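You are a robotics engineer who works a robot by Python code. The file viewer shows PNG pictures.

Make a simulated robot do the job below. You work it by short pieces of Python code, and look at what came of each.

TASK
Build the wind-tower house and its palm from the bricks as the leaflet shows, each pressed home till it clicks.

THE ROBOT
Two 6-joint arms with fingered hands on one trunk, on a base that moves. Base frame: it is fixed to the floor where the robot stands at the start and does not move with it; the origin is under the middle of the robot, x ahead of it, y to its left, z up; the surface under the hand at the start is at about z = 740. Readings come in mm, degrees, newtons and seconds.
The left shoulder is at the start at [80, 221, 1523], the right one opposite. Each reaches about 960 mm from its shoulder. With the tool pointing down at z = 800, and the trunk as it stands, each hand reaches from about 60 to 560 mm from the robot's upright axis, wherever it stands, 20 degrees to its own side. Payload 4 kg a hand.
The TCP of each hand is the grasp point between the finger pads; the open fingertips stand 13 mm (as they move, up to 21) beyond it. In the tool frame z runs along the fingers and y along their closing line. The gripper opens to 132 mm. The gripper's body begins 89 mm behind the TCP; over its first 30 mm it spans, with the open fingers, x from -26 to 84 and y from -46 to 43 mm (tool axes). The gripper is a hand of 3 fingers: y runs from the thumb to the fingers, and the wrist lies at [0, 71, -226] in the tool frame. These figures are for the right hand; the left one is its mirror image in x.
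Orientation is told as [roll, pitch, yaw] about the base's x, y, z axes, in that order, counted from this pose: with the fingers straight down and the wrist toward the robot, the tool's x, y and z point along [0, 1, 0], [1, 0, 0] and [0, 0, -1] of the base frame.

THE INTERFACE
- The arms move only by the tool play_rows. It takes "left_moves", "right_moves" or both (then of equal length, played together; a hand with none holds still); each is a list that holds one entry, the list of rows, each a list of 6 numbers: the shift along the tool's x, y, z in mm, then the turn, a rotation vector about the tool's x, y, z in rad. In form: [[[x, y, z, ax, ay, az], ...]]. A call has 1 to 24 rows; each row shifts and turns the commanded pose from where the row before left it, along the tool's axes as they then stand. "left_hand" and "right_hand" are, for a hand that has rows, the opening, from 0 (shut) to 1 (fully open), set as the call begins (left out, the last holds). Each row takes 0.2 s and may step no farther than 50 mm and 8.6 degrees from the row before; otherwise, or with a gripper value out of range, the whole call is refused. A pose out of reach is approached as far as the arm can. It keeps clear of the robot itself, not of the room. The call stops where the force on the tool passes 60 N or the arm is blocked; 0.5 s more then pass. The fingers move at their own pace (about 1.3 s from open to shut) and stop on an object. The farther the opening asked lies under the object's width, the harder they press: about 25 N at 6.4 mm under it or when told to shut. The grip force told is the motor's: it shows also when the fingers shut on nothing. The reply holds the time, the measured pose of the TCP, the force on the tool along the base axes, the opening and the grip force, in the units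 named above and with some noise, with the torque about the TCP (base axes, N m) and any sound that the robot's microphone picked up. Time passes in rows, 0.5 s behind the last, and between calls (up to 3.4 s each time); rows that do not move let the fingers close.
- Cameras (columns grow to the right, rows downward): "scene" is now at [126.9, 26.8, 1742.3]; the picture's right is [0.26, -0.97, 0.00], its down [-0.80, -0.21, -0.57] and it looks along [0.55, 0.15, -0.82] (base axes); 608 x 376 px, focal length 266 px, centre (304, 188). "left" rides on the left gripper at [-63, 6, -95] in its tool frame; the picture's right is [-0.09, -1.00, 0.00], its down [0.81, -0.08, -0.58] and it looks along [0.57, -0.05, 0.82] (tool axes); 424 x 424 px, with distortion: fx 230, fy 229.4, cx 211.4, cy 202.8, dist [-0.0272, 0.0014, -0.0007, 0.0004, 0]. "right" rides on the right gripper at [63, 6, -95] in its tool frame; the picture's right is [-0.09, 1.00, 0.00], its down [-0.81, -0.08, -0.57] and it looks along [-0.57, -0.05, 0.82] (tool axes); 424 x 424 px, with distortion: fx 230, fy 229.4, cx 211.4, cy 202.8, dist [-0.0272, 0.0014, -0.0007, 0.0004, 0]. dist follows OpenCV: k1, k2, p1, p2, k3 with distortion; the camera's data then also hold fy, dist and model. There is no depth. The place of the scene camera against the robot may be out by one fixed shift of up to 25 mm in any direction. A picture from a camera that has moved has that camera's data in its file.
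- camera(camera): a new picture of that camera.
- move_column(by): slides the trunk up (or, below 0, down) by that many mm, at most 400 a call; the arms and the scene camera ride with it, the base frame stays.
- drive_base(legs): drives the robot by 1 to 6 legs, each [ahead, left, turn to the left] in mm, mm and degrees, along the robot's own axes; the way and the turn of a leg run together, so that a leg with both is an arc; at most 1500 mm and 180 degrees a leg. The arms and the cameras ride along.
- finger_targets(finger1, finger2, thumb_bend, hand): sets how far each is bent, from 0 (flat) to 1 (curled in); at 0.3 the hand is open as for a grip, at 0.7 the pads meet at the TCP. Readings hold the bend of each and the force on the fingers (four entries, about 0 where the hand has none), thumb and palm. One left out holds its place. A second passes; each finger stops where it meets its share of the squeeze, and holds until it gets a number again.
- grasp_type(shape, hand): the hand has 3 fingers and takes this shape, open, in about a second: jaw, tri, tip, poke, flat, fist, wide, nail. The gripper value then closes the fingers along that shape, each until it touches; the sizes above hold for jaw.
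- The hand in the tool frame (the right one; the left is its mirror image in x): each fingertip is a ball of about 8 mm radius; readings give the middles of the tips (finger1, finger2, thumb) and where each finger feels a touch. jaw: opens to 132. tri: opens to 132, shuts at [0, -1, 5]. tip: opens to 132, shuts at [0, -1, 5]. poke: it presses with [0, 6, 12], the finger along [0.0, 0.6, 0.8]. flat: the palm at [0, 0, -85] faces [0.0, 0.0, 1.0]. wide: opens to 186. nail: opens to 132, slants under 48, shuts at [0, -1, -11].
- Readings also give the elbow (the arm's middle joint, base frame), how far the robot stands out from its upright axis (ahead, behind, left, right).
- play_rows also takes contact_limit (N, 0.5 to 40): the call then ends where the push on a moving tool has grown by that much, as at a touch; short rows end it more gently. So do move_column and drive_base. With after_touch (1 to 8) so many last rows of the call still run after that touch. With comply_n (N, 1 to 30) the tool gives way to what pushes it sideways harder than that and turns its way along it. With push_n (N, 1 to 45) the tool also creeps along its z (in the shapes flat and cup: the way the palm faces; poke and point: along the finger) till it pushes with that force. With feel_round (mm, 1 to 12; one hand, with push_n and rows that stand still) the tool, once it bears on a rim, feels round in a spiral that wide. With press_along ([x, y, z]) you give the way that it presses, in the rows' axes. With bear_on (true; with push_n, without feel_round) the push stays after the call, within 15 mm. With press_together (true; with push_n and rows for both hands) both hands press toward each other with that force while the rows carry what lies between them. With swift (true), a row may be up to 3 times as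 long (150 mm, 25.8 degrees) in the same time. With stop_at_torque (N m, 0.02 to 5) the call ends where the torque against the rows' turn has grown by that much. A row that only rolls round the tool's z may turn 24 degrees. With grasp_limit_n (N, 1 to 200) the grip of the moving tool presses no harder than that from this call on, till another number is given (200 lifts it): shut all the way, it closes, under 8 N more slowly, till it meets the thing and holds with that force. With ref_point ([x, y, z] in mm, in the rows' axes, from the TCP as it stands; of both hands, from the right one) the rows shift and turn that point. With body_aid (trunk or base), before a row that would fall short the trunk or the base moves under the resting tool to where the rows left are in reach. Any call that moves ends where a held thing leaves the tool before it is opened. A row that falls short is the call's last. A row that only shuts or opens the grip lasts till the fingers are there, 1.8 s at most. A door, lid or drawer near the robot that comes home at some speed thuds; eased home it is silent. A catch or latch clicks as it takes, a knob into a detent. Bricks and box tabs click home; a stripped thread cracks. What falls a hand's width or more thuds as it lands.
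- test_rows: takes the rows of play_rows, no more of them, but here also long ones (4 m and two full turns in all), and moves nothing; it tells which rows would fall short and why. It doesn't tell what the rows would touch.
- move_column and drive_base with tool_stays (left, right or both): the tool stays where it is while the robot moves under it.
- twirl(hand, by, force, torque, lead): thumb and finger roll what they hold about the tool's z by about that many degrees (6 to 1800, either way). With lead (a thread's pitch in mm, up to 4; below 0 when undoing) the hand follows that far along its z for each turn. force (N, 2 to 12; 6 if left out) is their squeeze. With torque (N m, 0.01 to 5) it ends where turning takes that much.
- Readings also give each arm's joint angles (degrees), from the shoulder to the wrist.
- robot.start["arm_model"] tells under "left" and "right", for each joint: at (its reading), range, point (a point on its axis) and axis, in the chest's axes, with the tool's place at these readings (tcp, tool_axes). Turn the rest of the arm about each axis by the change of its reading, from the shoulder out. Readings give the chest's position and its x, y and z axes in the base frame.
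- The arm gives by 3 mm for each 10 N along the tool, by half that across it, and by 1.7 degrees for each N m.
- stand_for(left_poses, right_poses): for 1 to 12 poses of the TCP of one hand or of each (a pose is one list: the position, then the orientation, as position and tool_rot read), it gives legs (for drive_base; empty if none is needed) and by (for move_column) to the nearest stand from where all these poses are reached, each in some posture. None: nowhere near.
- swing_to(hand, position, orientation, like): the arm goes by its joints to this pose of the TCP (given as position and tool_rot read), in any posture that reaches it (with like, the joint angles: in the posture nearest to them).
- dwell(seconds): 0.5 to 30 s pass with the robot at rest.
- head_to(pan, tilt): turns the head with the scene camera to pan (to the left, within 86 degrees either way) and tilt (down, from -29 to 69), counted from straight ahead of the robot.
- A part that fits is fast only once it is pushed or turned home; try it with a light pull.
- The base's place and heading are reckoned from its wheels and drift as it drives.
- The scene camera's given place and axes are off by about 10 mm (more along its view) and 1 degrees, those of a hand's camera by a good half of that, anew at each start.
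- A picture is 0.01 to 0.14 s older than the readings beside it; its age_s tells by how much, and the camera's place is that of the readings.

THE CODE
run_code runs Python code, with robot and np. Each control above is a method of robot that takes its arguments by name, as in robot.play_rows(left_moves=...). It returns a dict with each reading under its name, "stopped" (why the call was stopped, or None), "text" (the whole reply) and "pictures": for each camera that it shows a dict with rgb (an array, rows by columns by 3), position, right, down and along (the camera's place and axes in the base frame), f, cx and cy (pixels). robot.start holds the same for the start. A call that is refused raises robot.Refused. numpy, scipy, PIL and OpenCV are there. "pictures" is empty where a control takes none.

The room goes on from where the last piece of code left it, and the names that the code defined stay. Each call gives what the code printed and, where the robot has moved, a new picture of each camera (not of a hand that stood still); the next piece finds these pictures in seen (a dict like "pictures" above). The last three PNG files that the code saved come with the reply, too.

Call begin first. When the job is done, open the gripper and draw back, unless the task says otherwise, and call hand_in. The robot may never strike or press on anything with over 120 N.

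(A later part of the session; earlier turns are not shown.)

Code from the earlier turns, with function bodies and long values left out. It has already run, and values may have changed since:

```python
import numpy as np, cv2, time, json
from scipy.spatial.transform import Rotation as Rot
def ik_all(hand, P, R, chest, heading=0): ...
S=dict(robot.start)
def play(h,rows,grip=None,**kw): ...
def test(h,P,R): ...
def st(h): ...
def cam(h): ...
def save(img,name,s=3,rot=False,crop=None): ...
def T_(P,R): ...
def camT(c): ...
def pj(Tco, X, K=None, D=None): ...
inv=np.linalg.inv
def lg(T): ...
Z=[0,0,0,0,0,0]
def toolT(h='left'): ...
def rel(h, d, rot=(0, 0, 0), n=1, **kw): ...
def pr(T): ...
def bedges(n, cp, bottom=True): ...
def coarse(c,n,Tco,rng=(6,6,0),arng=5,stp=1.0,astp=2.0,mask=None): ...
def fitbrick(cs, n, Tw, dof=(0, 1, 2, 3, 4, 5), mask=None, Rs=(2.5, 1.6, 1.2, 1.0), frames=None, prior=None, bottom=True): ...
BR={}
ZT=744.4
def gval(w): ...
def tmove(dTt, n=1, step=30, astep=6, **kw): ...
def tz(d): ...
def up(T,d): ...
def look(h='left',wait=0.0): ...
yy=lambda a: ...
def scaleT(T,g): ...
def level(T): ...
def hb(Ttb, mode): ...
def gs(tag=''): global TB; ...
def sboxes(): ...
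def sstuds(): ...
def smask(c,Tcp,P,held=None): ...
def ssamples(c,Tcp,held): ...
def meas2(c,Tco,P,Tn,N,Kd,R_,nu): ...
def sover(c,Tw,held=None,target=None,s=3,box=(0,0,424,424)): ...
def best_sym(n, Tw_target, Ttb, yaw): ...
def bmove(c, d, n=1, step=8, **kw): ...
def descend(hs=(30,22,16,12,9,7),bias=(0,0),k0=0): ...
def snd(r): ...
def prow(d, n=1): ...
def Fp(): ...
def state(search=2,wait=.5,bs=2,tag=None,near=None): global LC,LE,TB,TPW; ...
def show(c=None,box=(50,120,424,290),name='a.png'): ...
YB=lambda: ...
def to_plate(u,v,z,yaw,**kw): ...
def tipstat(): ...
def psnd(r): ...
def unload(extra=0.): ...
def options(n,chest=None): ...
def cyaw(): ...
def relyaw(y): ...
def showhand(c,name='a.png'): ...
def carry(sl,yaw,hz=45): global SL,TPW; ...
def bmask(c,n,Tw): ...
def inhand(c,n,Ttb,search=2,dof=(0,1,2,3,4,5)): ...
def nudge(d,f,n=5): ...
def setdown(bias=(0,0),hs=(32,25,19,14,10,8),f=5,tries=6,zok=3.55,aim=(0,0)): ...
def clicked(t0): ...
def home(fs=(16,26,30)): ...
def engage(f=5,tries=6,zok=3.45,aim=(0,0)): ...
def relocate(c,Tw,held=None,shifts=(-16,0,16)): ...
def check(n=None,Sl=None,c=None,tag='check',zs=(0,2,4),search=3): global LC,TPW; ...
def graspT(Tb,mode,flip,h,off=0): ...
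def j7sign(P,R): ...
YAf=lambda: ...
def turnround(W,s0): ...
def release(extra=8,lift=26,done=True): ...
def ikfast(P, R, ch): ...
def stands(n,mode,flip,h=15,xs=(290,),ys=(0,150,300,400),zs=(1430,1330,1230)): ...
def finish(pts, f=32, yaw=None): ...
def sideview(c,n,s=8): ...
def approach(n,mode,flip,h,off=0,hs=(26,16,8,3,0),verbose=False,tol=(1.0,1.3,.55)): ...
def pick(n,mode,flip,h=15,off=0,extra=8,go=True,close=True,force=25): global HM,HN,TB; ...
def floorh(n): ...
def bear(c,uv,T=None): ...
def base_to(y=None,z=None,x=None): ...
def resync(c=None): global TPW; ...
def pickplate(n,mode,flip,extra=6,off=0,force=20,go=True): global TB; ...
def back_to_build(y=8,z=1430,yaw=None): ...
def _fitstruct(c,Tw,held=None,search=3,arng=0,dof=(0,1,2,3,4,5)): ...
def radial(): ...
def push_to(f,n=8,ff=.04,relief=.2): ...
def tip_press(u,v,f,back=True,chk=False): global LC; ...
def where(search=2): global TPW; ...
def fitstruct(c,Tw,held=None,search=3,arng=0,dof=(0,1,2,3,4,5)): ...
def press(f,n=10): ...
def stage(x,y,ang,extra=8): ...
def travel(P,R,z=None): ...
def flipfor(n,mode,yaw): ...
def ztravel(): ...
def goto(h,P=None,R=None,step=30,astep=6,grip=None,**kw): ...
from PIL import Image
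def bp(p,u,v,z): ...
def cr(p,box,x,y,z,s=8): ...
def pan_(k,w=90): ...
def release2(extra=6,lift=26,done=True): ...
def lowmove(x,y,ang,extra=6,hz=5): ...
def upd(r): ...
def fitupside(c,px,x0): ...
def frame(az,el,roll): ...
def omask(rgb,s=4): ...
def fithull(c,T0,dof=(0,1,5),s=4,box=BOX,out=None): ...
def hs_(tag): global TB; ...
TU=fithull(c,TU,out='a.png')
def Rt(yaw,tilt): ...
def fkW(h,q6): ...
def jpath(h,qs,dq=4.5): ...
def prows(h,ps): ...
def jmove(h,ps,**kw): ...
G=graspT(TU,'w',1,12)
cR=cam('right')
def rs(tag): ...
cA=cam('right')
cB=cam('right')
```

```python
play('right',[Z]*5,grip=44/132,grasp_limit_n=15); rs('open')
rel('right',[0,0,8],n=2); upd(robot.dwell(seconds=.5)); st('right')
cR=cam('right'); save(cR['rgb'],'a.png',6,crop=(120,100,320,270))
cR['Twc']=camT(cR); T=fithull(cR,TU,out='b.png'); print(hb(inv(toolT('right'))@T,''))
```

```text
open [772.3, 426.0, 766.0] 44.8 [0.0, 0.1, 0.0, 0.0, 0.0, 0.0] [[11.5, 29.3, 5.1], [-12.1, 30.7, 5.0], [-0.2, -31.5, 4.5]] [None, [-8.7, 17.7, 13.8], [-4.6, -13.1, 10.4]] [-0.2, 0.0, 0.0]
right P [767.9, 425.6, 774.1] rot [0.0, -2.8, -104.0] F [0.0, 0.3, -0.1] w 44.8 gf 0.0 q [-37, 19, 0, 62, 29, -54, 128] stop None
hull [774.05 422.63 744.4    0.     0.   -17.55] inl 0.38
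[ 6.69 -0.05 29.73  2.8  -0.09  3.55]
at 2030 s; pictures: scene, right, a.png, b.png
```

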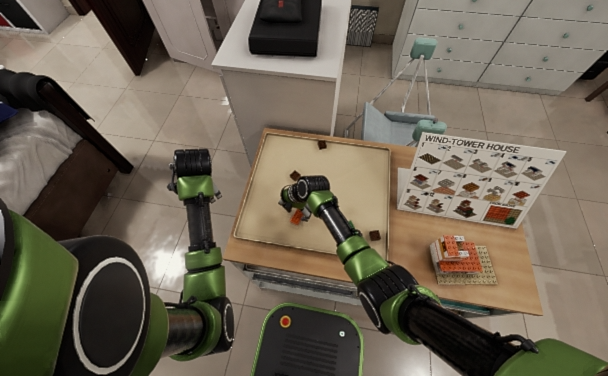

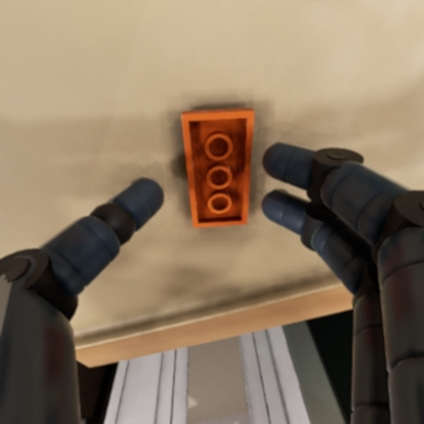

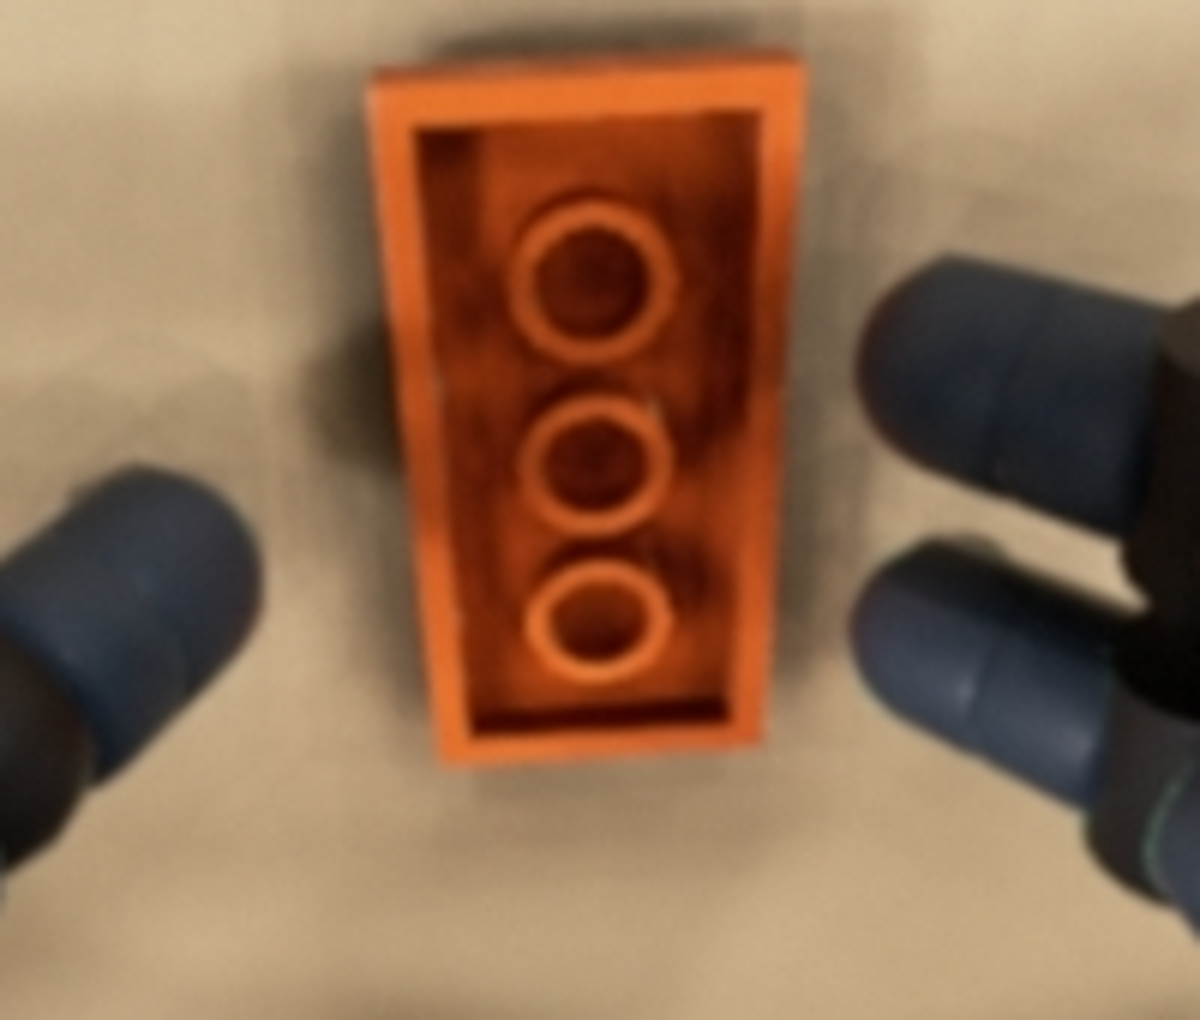

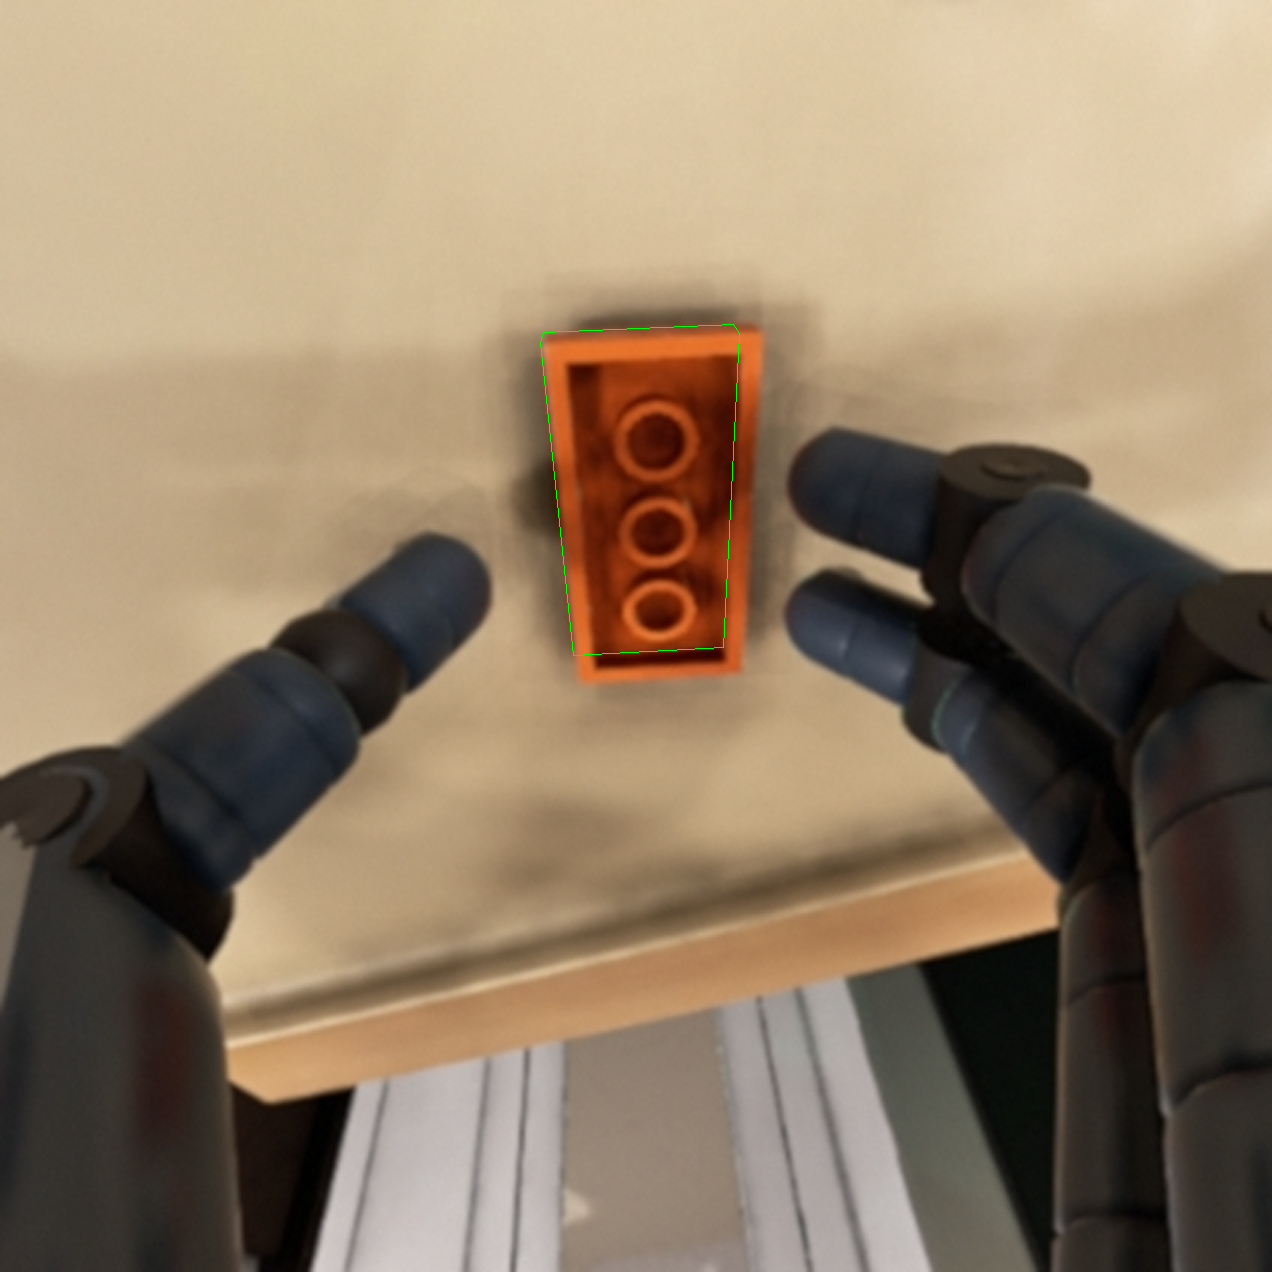

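```python
ROLL=2.5
TBideal=inv(graspT(np.eye(4),'w',1,12))
TCR=inv(toolT('right'))@camT(cR)
def rfit(c,T0,dof=(0,1,2,5)):
    c=dict(c); c['Twc']=TCR; return fithull(c,T0,dof=dof)
TA=rfit(cA,TBideal@tz(5),dof=(0,1,2,5)); print('held',hb(TA,''))
TCR=T_(np.array([0,-.6,17.2])-TA[:3,3],np.eye(3))@TCR
TA=rfit(cA,TBideal); print('held',hb(TA,''))
def rerr():
    upd(robot.dwell(seconds=.5)); c=cam('right'); T=rfit(c,inv(toolT('right'))@TU); Tw=level(toolT('right')@T); print(hb(T,''),pr(Tw)); return Tw,c
Tw,c=rerr()
```

```text
hull [  10.19   -1.23    4.02 -177.5     0.02   -0.4 ] inl 0.69
held [10.19 -1.23  4.02  2.5   0.01 -0.4 ]
hull [  -0.     -0.6    17.2  -177.5     0.02   -0.4 ] inl 0.69
held [-0.   -0.6  17.2   2.5   0.01 -0.4 ]
hull [  -0.8     2.77   30.42 -177.2    -0.15    3.16] inl 0.84
[-0.8   2.77 30.42  2.8  -0.08  3.16] [766.19 421.77 743.95   0.     0.   -17.16]
at 2030 s; pictures: scene
```

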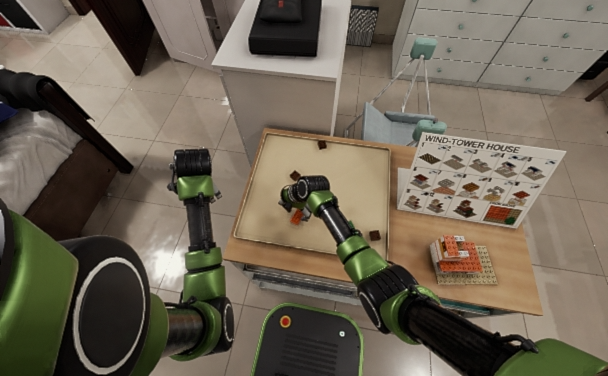

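```python
ROLL=3.0
play('right',[Z]*3,grip=37/132)
for hh in (9,4):
    TU=Tw.copy(); TU[2,3]=ZT; G=graspT(TU,'w',1,12); goto('right',up(G,hh)[:3,3],G[:3,:3],step=4,contact_limit=3); Tw,c=rerr()
play('right',[Z]*14,push_n=4); Tw,c=rerr(); print(S['right_ft_torque'],S['right_wrist_force']); rs('floor')
```

```text
hull [   0.02   -0.6    27.74 -177.1    -0.      0.09] inl 0.89
[ 0.02 -0.6  27.74  2.9  -0.    0.09] [767.68 421.62 742.86   0.     0.   -17.19]
hull [  -0.61   -0.7    21.57 -177.1    -0.01    0.24] inl 0.75
[-0.61 -0.7  21.57  2.9  -0.01  0.25] [767.9  421.5  743.53   0.     0.   -17.35]
hull [  -0.57   -0.15   17.27 -177.2    -0.01    0.28] inl 0.67
[-0.57 -0.15 17.27  2.8  -0.01  0.28] [767.35 420.51 742.65   0.     0.   -17.18]
[0.11, -0.02, 0.07] [-0.2, -0.9, 4.0]
floor [768.1, 421.0, 759.9] 36.7 [0.0, 0.0, 0.0, 0.0, 4.3, 0.0] [[12.0, 26.3, 5.2], [-11.6, 25.5, 4.6], [-0.3, -26.6, 3.6]] [None, None, [0.2, -29.9, 14.4]] [-0.2, -0.9, 4.0]
at 2038 s; pictures: scene, right
```

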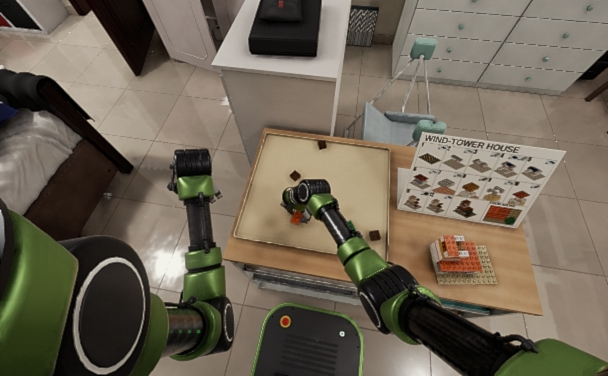

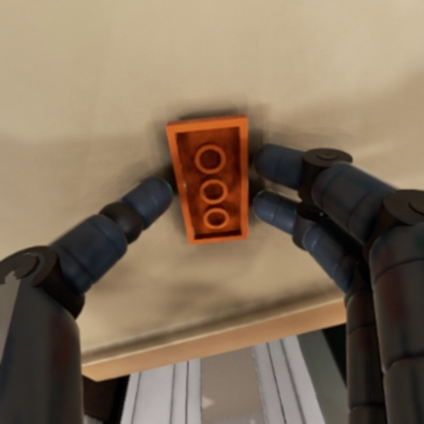

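```python
for k in range(4):
    play('right',[[0,0,0,np.radians(.3),0,0]]*3+[Z]*5,push_n=4); ff=S['right_finger forces']; print(ff,S['right_ft_torque'],S['right_position'],S['right_tool_rot'])
    if ff[0]+ff[1]>1.2: break
play('right',[Z]*12,grip=16/132,grasp_limit_n=8); rs('shut')
play('right',[[0,0,-3,0,0,0]]*2+[Z]*2); rs('lift')
```

```text
[0.0, 0.1, 0.0, 0.0, 4.3, 0.0] [0.07, -0.06, 0.02] [768.2, 421.0, 759.6] [-0.1, -2.0, -107.1]
[0.1, 0.0, 0.0, 0.0, 5.1, 0.0] [0.17, -0.04, -0.04] [768.8, 422.4, 759.7] [0.2, -0.9, -107.1]
[0.5, 0.1, 0.0, 0.0, 4.7, 0.1] [0.16, -0.06, -0.01] [770.3, 421.6, 759.4] [0.0, 0.1, -107.1]
[2.4, 1.4, 0.0, 0.0, 0.0, 0.0] [-0.04, 0.04, 0.01] [770.1, 421.2, 759.8] [-0.2, 0.4, -107.1]
shut [768.3, 419.9, 759.9] 27.0 [5.2, 8.0, 0.1, 0.0, 8.6, 0.1] [[11.9, 23.2, 4.9], [-12.2, 23.4, 6.0], [0.4, -20.8, 3.7]] [[11.4, 18.8, 6.8], [-10.9, 20.1, 9.1], [-0.1, -13.1, 3.3]] [-1.2, -1.4, 4.1]
lift [768.5, 421.3, 764.8] 26.0 [3.7, 4.5, 0.1, 0.0, 8.1, 0.0] [[11.9, 23.2, 4.9], [-12.2, 23.4, 6.0], [0.4, -20.8, 3.7]] [[11.8, 17.0, 5.2], [-11.0, 17.2, 6.1], [1.1, -14.7, 3.4]] [-0.5, 0.3, -0.3]
at 2050 s; pictures: scene, right
```

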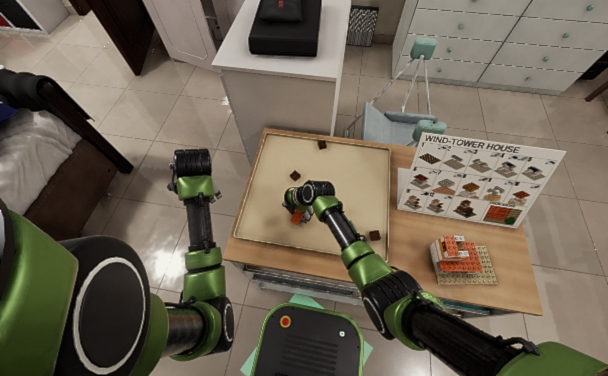

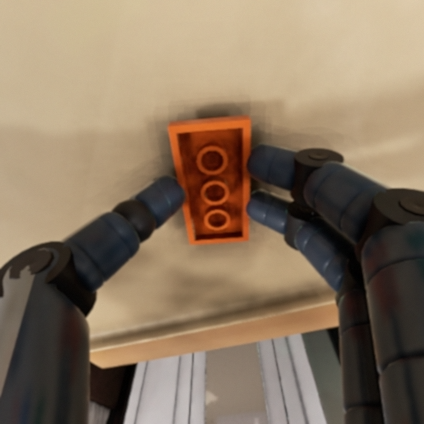

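```python
play('right',[Z]*6,grip=16/132,grasp_limit_n=11); rs('11N'); cA=cam('right'); print(hb(rfit(cA,TBideal,dof=(0,1,2,3,5)),''))
play('right',[[0,0,-12,0,0,0],[0,0,12,0,0,0]]*5+[[20,0,0,0,0,0],[-20,0,0,0,0,0]]*3+[Z]*2); rs('shaken')
play('right',[[0,15,-10,0,0,0],[0,-15,10,0,0,0]]*8+[Z]*2); rs('shaken')
upd(robot.dwell(seconds=10)); rs('waited'); cB=cam('right'); TBR=rfit(cB,TBideal,dof=(0,1,2,3,5)); print(hb(TBR,'')); save(np.hstack([cA['rgb'][100:270,130:300],cB['rgb'][100:270,130:300]]),'a.png',5)
```

```text
11N [768.2, 421.2, 764.4] 27.2 [5.3, 5.7, 0.1, 0.1, 11.0, 0.0] [[11.9, 23.2, 4.9], [-10.9, 21.3, 5.0], [0.4, -20.8, 3.7]] [[12.9, 17.4, 5.1], [-10.9, 17.2, 4.9], [-0.7, -15.0, 3.7]] [0.3, 0.1, -0.6]
hull [  -0.51    0.9    15.4  -179.24   -0.02    0.82] inl 0.66
[-0.51  0.9  15.4   0.76 -0.02  0.82]
shaken [770.0, 420.6, 764.2] 27.2 [5.4, 5.7, 0.0, 0.1, 11.0, 0.1] [[11.9, 23.2, 4.9], [-10.9, 21.3, 5.0], [0.4, -20.8, 3.7]] [[12.2, 17.2, 4.2], [-10.7, 16.9, 5.3], [0.4, -15.0, 4.5]] [0.0, 0.4, -0.3]
shaken [767.8, 423.8, 763.5] 27.2 [5.2, 5.7, 0.0, 0.0, 11.0, 0.0] [[11.9, 23.2, 4.9], [-10.9, 21.3, 5.0], [0.4, -20.8, 3.7]] [[12.5, 17.3, 4.9], [-11.2, 16.9, 4.9], [0.0, -14.8, 4.0]] [-0.4, 0.7, 0.1]
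waited [767.6, 423.6, 763.8] 26.7 [5.7, 4.8, 0.0, 0.1, 10.5, 0.1] [[11.9, 23.2, 4.9], [-11.8, 23.5, 4.1], [0.4, -20.8, 3.7]] [[12.0, 16.5, 4.4], [-11.0, 17.1, 5.1], [0.0, -15.0, 4.7]] [0.0, 1.2, 0.7]
hull [  -0.51    0.95   15.88 -178.93   -0.01    0.35] inl 0.63
[-0.51  0.95 15.88  1.07 -0.01  0.35]
at 2068 s; pictures: scene, a.png
```

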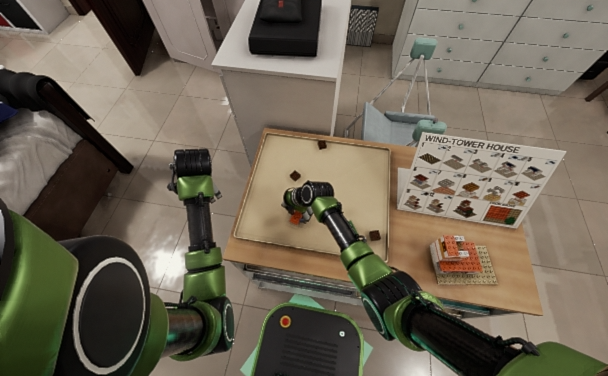

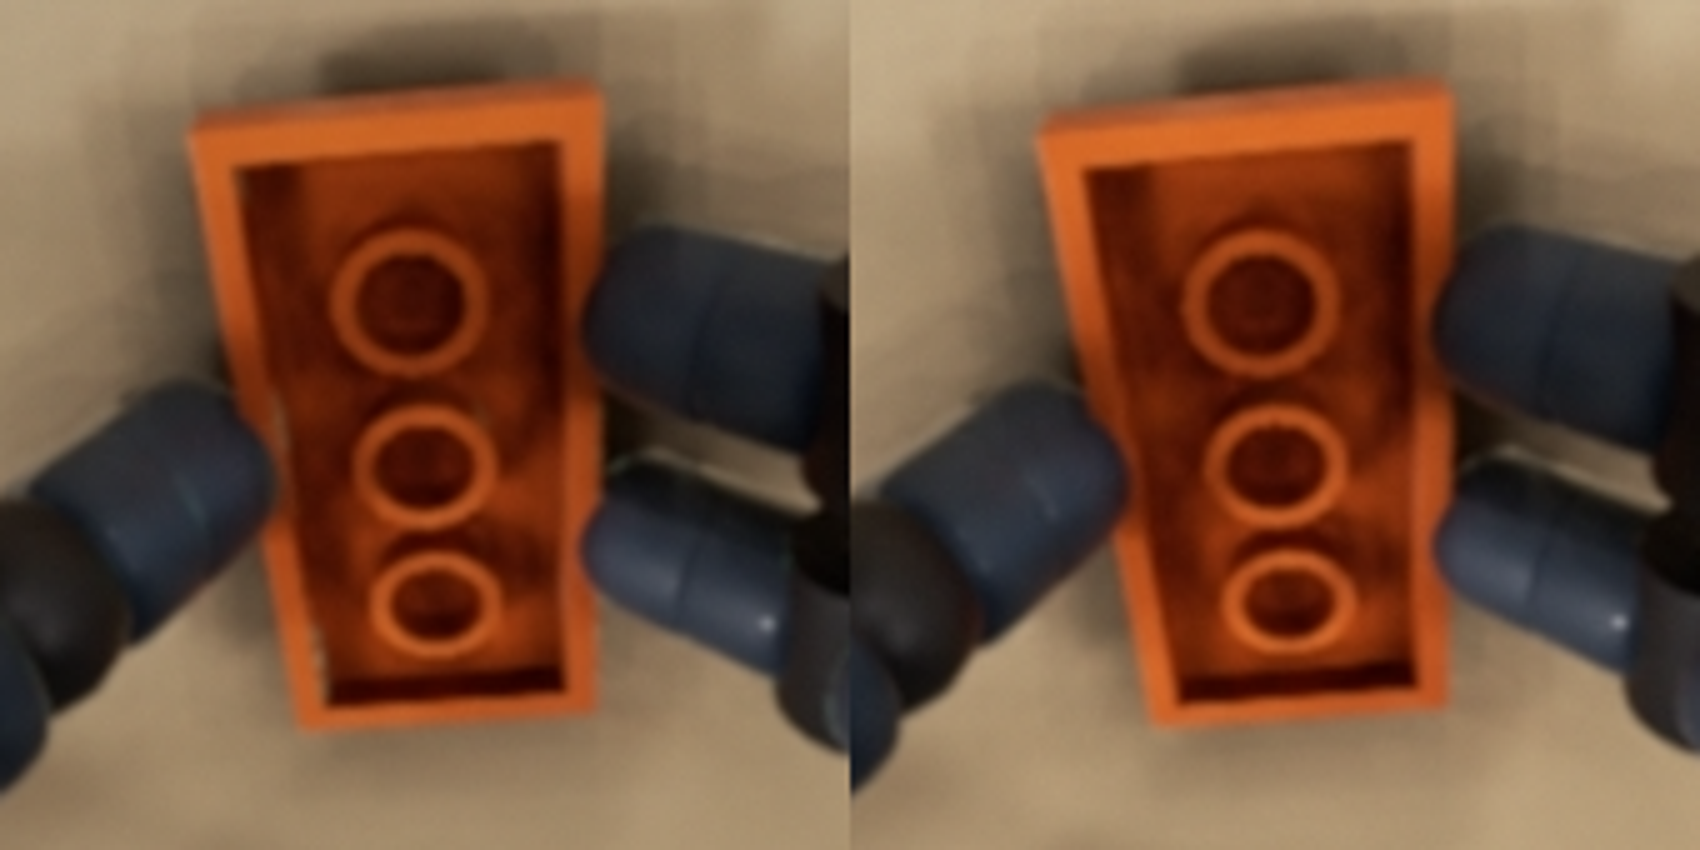

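```python
TPR=TBR@T_([0,0,10.9],Rot.from_euler('x',180,degrees=True).as_matrix())
ch=S['chest position']
for el,roll,PH_ in ((0,135,[800,320,900.]),(0,120,[800,320,900.]),(5,125,[800,320,890.]),(0,105,[800,320,900.])):
    RL=frame(-90,el,roll); zR=-RL[:,2]; yR=-RL[:,0]; RR=np.c_[np.cross(yR,zR),yR,zR]; PH_=np.array(PH_)
    a=[(q.astype(int).tolist(),m) for q,m in ik_all('left',PH_,RL,ch) if q[4]<0]; a2=[(q.astype(int).tolist(),m) for q,m in ik_all('left',PH_+[0,260,0],RL,ch) if q[4]<0]; b=[(q.astype(int).tolist(),m) for q,m in ik_all('right',PH_,RR,ch) if q[4]<0]
    print(el,roll,a,a2,b,'wristL',(PH_+RL@[0,71,-226]).round(),'camL',(PH_+RL@[-84,6,-95]).round(),'wristR',(PH_+RR@[0,71,-226]).round(),'camR',(PH_+RR@[84,6,-95]).round())
print(S['left_joint angles'],S['right_joint angles'])
```

```text
0 135 [([3, 5, 71, 67, -60, -143], 29)] [([36, 22, 47, 63, -85, -163], 9)] [([-2, 17, 34, 131, -84, 94], 31)] wristL [750. 546. 950.] camL [736. 415. 845.] wristR [750.  94. 850.] camR [855. 225. 836.]
0 120 [([3, 7, 71, 58, -67, -127], 45)] [([35, 24, 46, 54, -89, -150], 22)] [([-2, 11, 46, 128, -71, 111], 36)] wristL [764. 546. 961.] camL [724. 415. 863.] wristR [739.  94. 864.] camR [837. 225. 824.]
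5 125 [([4, 8, 63, 68, -64, -138], 34)] [([36, 29, 31, 61, -86, -161], 11)] [([-2, 11, 47, 125, -72, 106], 39)] wristL [759. 550. 928.] camL [728. 411. 839.] wristR [742.  91. 869.] camR [843. 219. 826.]
0 105 [([3, 9, 69, 53, -76, -113], 39)] [([34, 26, 43, 47, -93, -138], 22)] [([-2, 7, 55, 121, -60, 129], 43)] wristL [782. 546. 969.] camL [717. 415. 884.] wristR [731.  94. 882.] camR [816. 225. 817.]
[20.6, -4.2, 0.0, 116.0, -19.2, -76.2, -151.3] [-36.0, 16.9, 0.0, 62.2, 31.4, -49.3, 128.1]
at 2068 s; pictures: none, as the robot has not moved
```

```python
PH_=np.array([795,320,910.]); RL=frame(-90,0,120); zR=-RL[:,2]; yR=-RL[:,0]; RR=np.c_[np.cross(yR,zR),yR,zR]
qL=[q for q,m in ik_all('left',PH_+[0,250,0],RL,ch) if q[4]<0][0]
ps=jpath('left',[qL]); print([ (P.round().tolist()) for P,R in ps[::5]])
play('left',[Z],grip=gval(76),grasp_limit_n=20); jmove('left',ps); st('left')
goto('right',[770,400,850],None,step=10); rs('lifted')
qR=[q for q,m in ik_all('right',PH_,RR,ch) if q[4]<0][0]
ps=jpath('right',[qR],dq=3); print([ (P.round().tolist(),(P+R@[84,6,-95]).round().tolist()[2],(P+R@[0,71,-226]).round().tolist()[2]) for P,R in ps[::4]])
```

```text
[[734.0, 685.0, 917.0], [751.0, 643.0, 869.0], [763.0, 603.0, 851.0], [777.0, 574.0, 860.0], [793.0, 564.0, 892.0]]
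left P [800.2, 562.1, 910.9] rot [88.4, -59.5, -179.3] F [0.9, -0.4, 0.2] w 75.9 gf 0.0 q [34, 20, 0, 56, 54, -90, -146] stop None
lifted [769.9, 397.3, 850.8] 27.1 [5.5, 5.6, 0.0, 0.0, 11.0, 0.1] [[11.9, 23.2, 4.9], [-12.0, 22.1, 5.0], [0.4, -20.8, 3.7]] [[12.3, 16.7, 4.6], [-10.8, 17.3, 5.7], [1.5, -15.4, 3.9]] [0.3, -0.4, 0.0]
[([763.0, 399.0, 850.0], 941.0, 1073.0), ([748.0, 401.0, 837.0], 914.0, 1051.0), ([736.0, 402.0, 832.0], 891.0, 1028.0), ([728.0, 404.0, 833.0], 874.0, 1006.0), ([725.0, 403.0, 840.0], 861.0, 984.0), ([729.0, 399.0, 851.0], 853.0, 962.0), ([739.0, 391.0, 865.0], 847.0, 941.0), ([754.0, 376.0, 880.0], 843.0, 920.0), ([773.0, 354.0, 895.0], 840.0, 900.0), ([794.0, 324.0, 908.0], 837.0, 881.0)]
at 2078 s; pictures: scene, right, left
```

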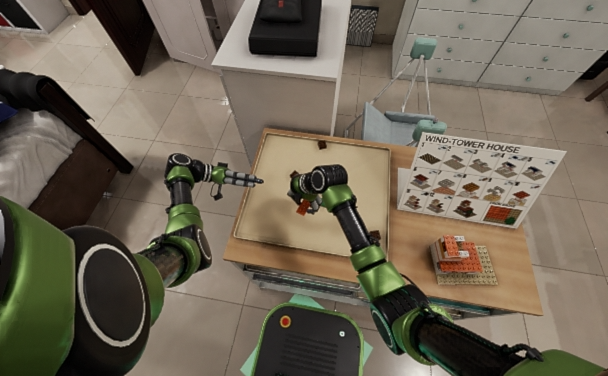

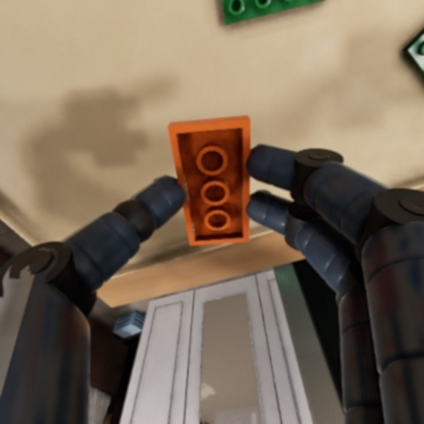

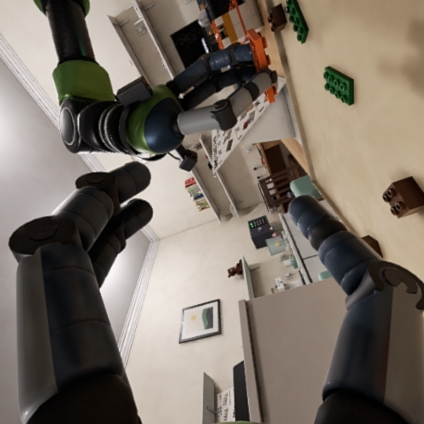

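```python
jmove('right',ps); upd(robot.dwell(seconds=.5)); rs('presented'); st('right'); print(S['right_elbow'])
ROLL=1.0
BR['O4a']=toolT('right')@TPR
fl=min((0,1),key=lambda f:np.linalg.norm(Rot.from_matrix(graspT(BR['O4a'],'e',f,4.5)[:3,:3]@RL.T).as_rotvec())); print(fl)
G=graspT(BR['O4a'],'e',fl,4.5); Gb=G@tz(-60); print(test('left',Gb[:3,3],Gb[:3,:3]))
goto('left',Gb[:3,3],Gb[:3,:3],step=15,contact_limit=4); c=look(wait=.5)
def ovl(c,n,Tw,s=3,box=(0,0,424,424)):
    im=cv2.resize(c['rgb'],None,fx=s,fy=s,interpolation=cv2.INTER_CUBIC); Tco=inv(c['Twc'])@Tw; P,Tn,N,Kd=bedges(n,inv(Tco)[:3,3])
    for q in pj(Tco,P[Kd<2]): cv2.circle(im,tuple(int(round(a)) for a in ((q+.5)*s-.5)*4),3,(0,255,255),-1,cv2.LINE_AA,2)
    return Image.fromarray(im[box[1]*s:box[3]*s,box[0]*s:box[2]*s])
ovl(c,'O4a',BR['O4a']).save('a.png')
```

```text
presented [799.3, 314.5, 911.0] 25.9 [5.4, 5.4, 0.0, 0.0, 10.7, 0.1] [[11.5, 22.6, 4.2], [-12.0, 22.1, 5.0], [-0.4, -21.7, 4.4]] [[12.4, 16.0, 5.3], [-11.1, 15.9, 5.1], [0.7, -14.9, 3.5]] [-0.8, 0.0, 0.3]
right P [799.3, 314.5, 911.0] rot [-89.6, 30.8, 179.5] F [-0.8, 0.0, 0.3] w 25.9 gf 10.9 q [-2, 9, 0, 53, 127, -69, 113] stop None
[451.2, 79.3, 1074.9]
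1
every row is in reach
left fingertips at the last pose, as now bent (base frame): [[766.0, 387.0, 941.0], [787.0, 386.0, 954.0], [823.0, 385.0, 867.0]]
at 2097 s; pictures: scene, right, left, a.png
```

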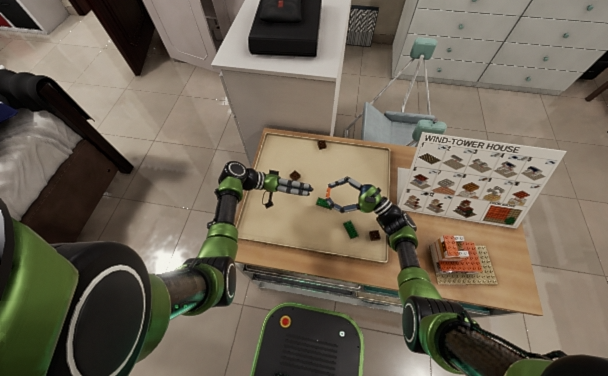

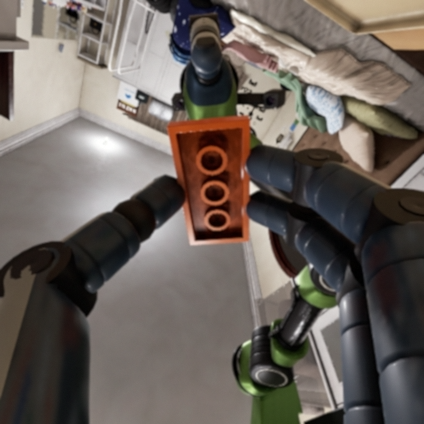

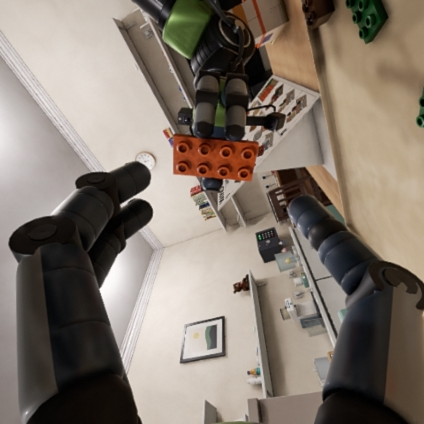

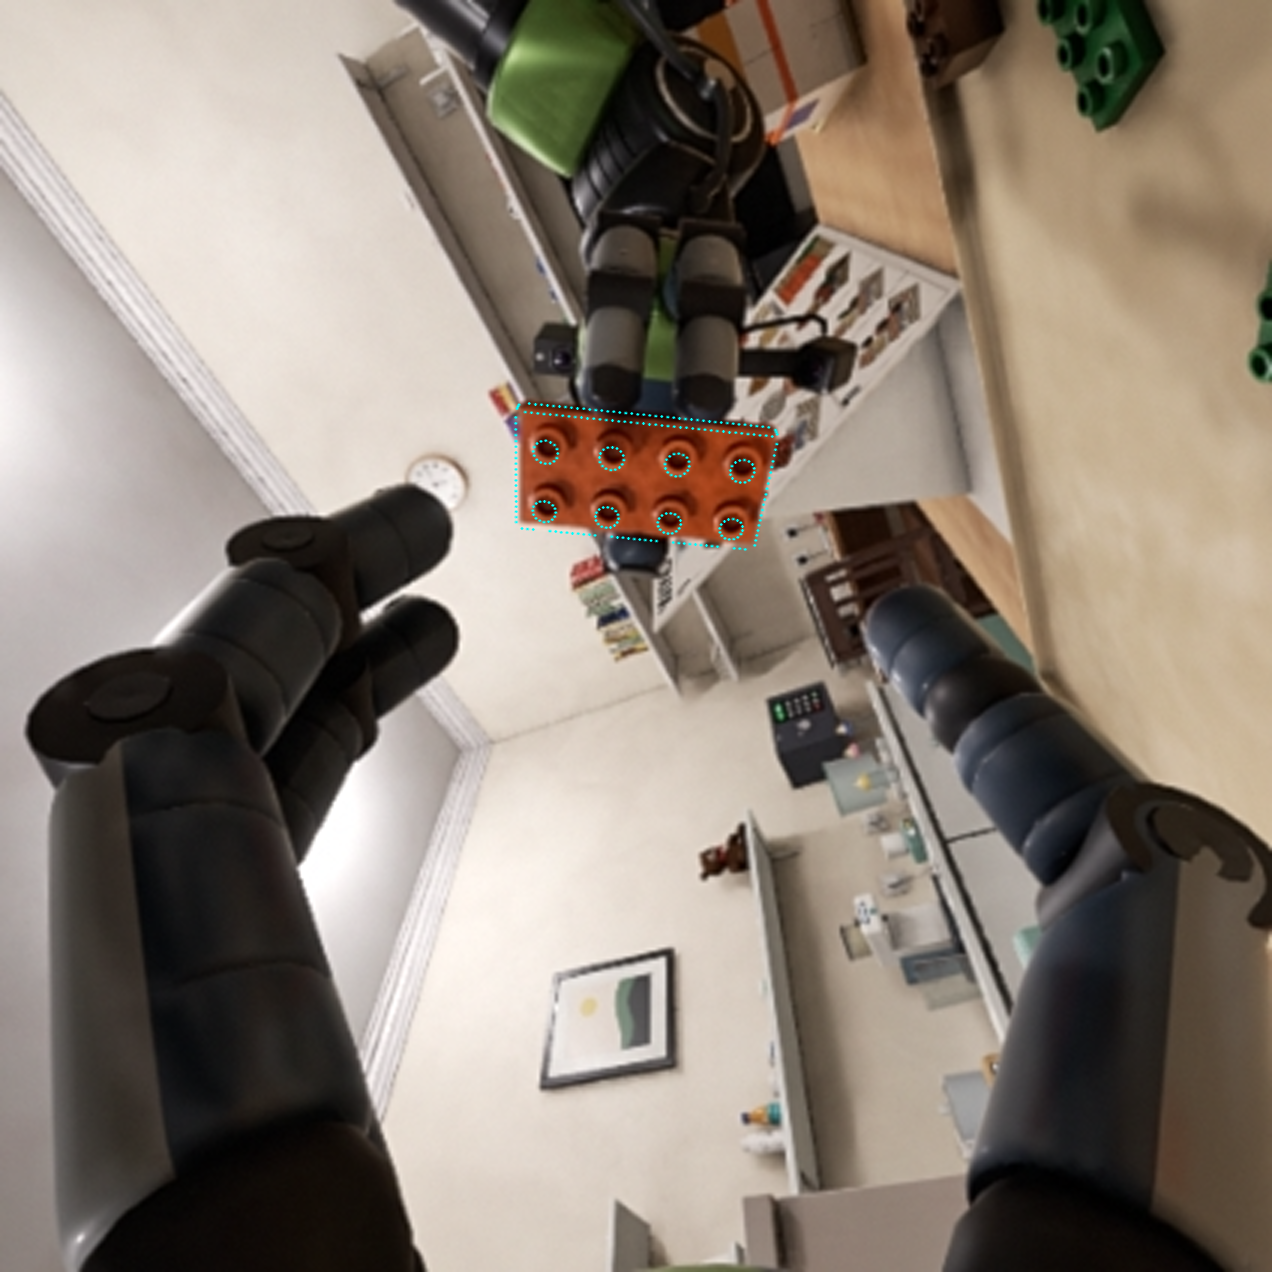

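```python
n='O4a'; HG=4.2
def hfit(search=2):
    c=look(wait=.5); Tco=inv(c['Twc'])@BR[n]
    Tco,s_=coarse(c,n,Tco,rng=(search,search,search),arng=2,mask=c['fm']); Tw,q=fitbrick(c,n,c['Twc']@Tco,mask=c['fm']); BR[n]=Tw
    E=inv(c['toolm'])@graspT(Tw,'e',fl,HG); print(lg(E).round(2),q['inl'],S['left_wrist_force'],S['right_grip_width']); return c,E
c,E=hfit(3)
for d in (35,20,12,6):
    r=tmove(E@tz(-d),step=6,contact_limit=2.5)
    if r['stopped']: print(r['stopped']); break
    c,E=hfit()
ovl(c,n,BR[n],s=5,box=(100,110,340,290)).save('a.png')
```

```text
[ 2.01  3.68 64.43  0.07  1.77 -0.15] 0.89 [0.6, 0.6, 0.8] 26.2
[ 0.96 -0.96 37.26 -0.52  0.01  0.02] 0.87 [0.4, 0.2, 0.2] 26.2
[-0.69 -0.02 18.83  0.24 -0.15 -0.23] 0.84 [0.1, 0.1, 0.3] 26.2
[-0.16  0.37 11.23  0.2  -0.14  0.36] 0.84 [-0.1, 0.0, -0.7] 26.2
[ 0.09  0.1   6.69 -0.57  0.02  0.02] 0.79 [-0.3, 0.0, -0.4] 26.2
at 2104 s; pictures: scene, left, a.png
```

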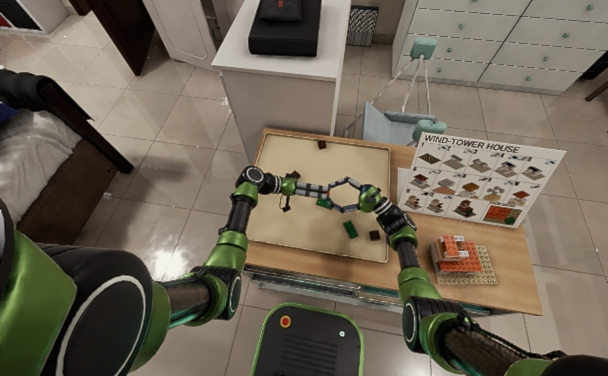

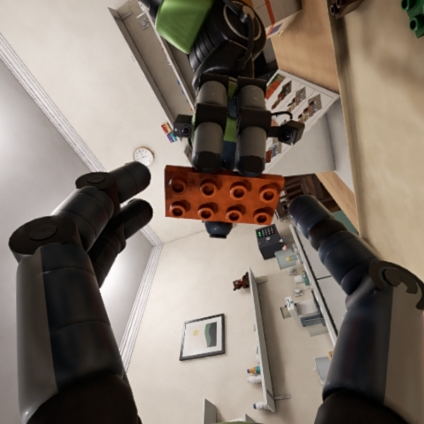

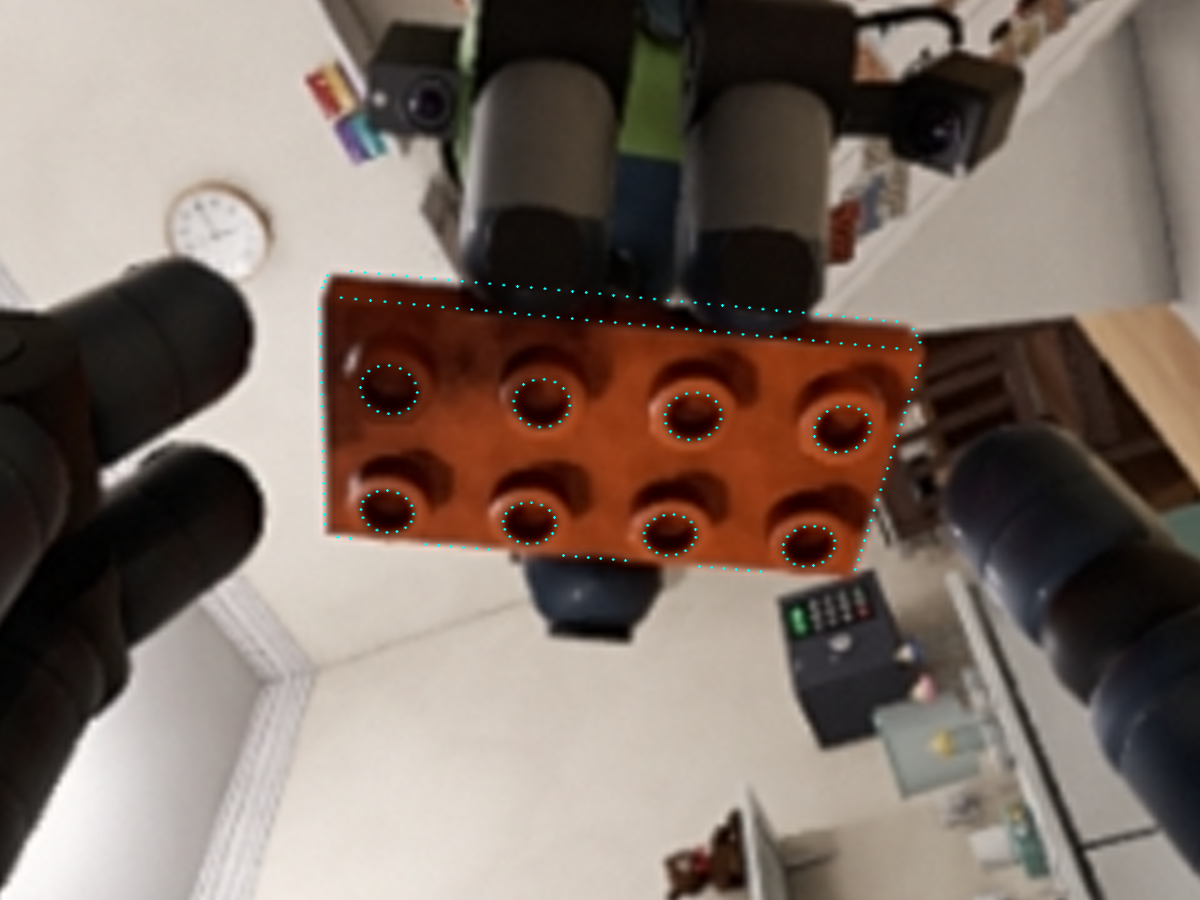

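```python
play('left',[Z]*3,grip=gval(70))
for k in range(6):
    c,E=hfit(); e=lg(E)
    if abs(e[2])<.45 and abs(e[0])<1 and abs(e[1])<.9: break
    D=scaleT(E,.6) if abs(e[2])<2 else E
    r=tmove(D@tz(-2),step=4,contact_limit=2.5); r=tmove(tz(2),n=2,contact_limit=2.5)
    if r['stopped']: print(r['stopped']); break
HN=n; HM='e'; TB=inv(c['toolm'])@BR[n]; print(hb(TB,''))
if abs(e[2])<.7:
    play('left',[Z]*12,grip=gval(40),grasp_limit_n=7); c=gs('shut'); rs('right'); showhand(c)
```

```text
[ 0.14  0.12  6.79 -0.45 -0.06 -0.07] 0.78 [0.9, 0.8, 0.2] 26.2
[-0.4  -0.01 -0.52  0.06  0.24  0.05] 0.79 [0.3, 0.5, -0.2] 26.2
[ 0.2  -1.01 -0.7  -0.15 -0.23  0.05] 0.75 [0.2, -0.1, 0.7] 26.2
[-0.79  0.77 -0.22  0.09  0.25  0.21] 0.78 [0.5, -0.7, 0.4] 26.2
[-0.76  0.68  8.38  1.09  0.25  0.21]
shut [-0.91  0.51  8.11  1.09 -0.98  0.16] 0.81 w 59.3 gf 6.9 ff [3.7, 3.5, 0.1, 0.0, 6.8, 0.0] [ 38.3   4.8  38.3   4.4 -38.4   3.4] touch [[-12.2, 32.3, 4.7], [12.0, 31.9, 4.2], [-0.6, -30.4, 4.0]] F [-1.2, -0.9, 0.7]
right [799.5, 314.1, 911.0] 26.6 [5.3, 5.6, 0.0, 0.1, 12.0, 0.1] [[12.2, 22.7, 5.6], [-12.1, 22.1, 5.9], [0.1, -20.5, 4.2]] [[11.6, 19.2, 5.4], [-11.0, 17.1, 4.9], [-0.1, -14.0, 4.0]] [1.3, 1.6, -0.5]
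at 2115 s; pictures: scene, left, a.png
```

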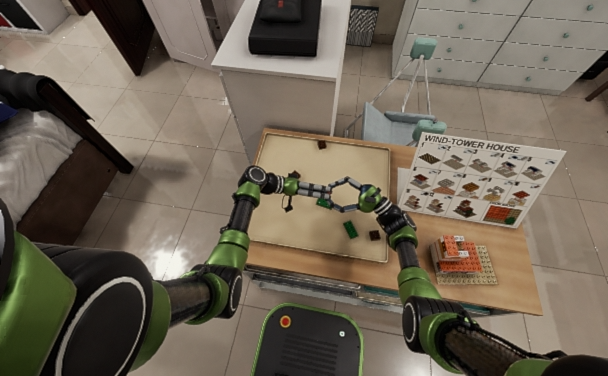

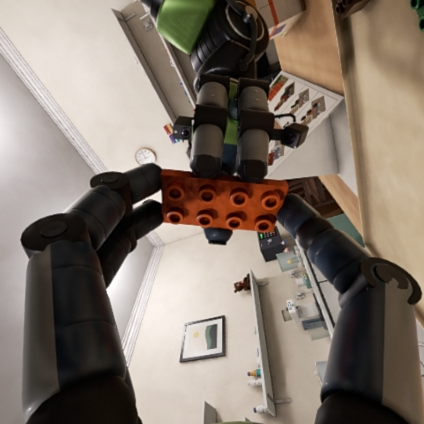

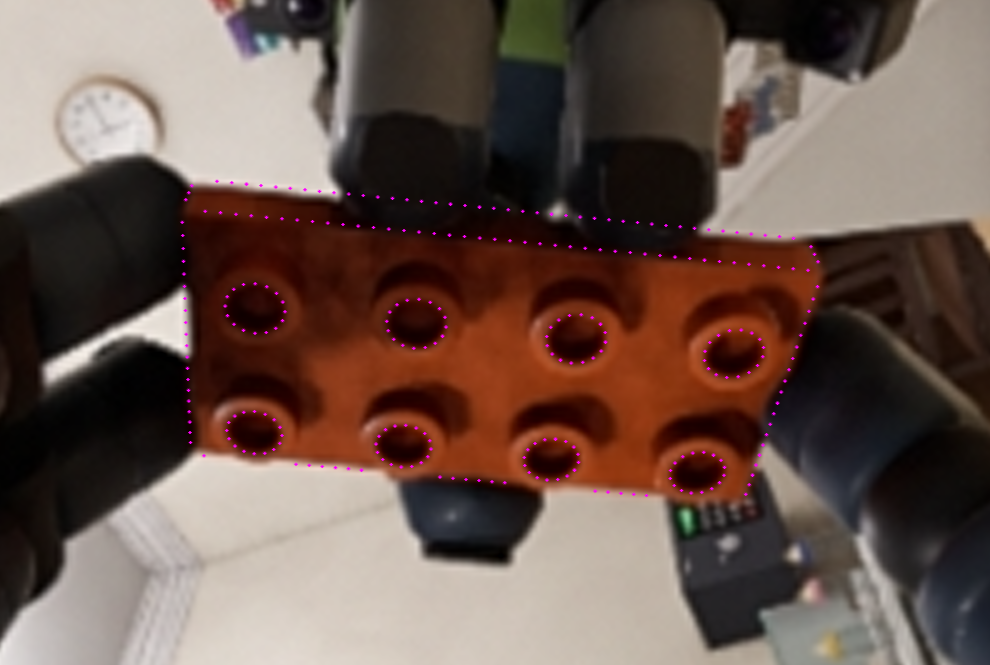

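```python
play('left',[Z]*6,grip=gval(36),grasp_limit_n=16); c=gs('firm')
play('right',[Z]*6,grip=42/132); rs('right open'); c=gs('alone')
play('right',[[0,0,-5,0,0,0]]*4+[[0,0,-15,0,0,0]]*4); c=gs('free'); showhand(c); st('right')
```

```text
firm [-1.02  0.8   7.96  1.26 -1.26  0.13] 0.78 w 57.9 gf 16.0 ff [8.0, 8.2, 0.0, 0.0, 16.3, 0.1] [ 38.3   4.8  38.3   4.4 -36.8   4.4] touch [[-11.9, 32.2, 5.2], [12.6, 32.3, 5.6], [0.7, -31.0, 3.9]] F [-0.7, -0.8, 0.2]
right open [799.3, 314.0, 911.0] 40.9 [0.1, 0.0, 0.0, 0.0, 0.0, 0.0] [[11.4, 29.2, 6.6], [-12.2, 29.7, 6.1], [-0.4, -29.6, 3.4]] [[11.8, 18.0, 5.1], [-11.3, 16.5, 4.8], [0.5, -13.6, 4.1]] [0.0, -0.2, 0.3]
alone [-0.73  0.82  7.99  1.15 -0.49  0.26] 0.77 w 57.9 gf 16.0 ff [8.1, 8.3, 0.1, 0.0, 16.4, 0.0] [ 38.3   4.8  38.3   4.4 -36.8   4.4] touch [[-11.8, 32.4, 5.0], [11.8, 32.1, 5.2], [0.5, -30.9, 3.8]] F [-0.3, 0.3, 0.4]
free [-0.74  0.83  7.97  1.08 -0.52  0.31] 0.78 w 57.9 gf 16.2 ff [8.1, 8.4, 0.0, 0.0, 16.4, 0.0] [ 38.3   4.8  38.3   4.4 -36.8   4.4] touch [[-12.0, 31.8, 5.1], [12.3, 32.3, 5.7], [0.3, -31.6, 3.4]] F [-0.1, -0.1, 0.3]
right P [799.4, 234.1, 912.5] rot [-89.6, 30.8, 179.5] F [0.0, -0.3, 0.2] w 40.9 gf 0.1 q [10, 10, 0, 51, 120, -78, 118] stop None
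at 2121 s; pictures: scene, right, a.png
```

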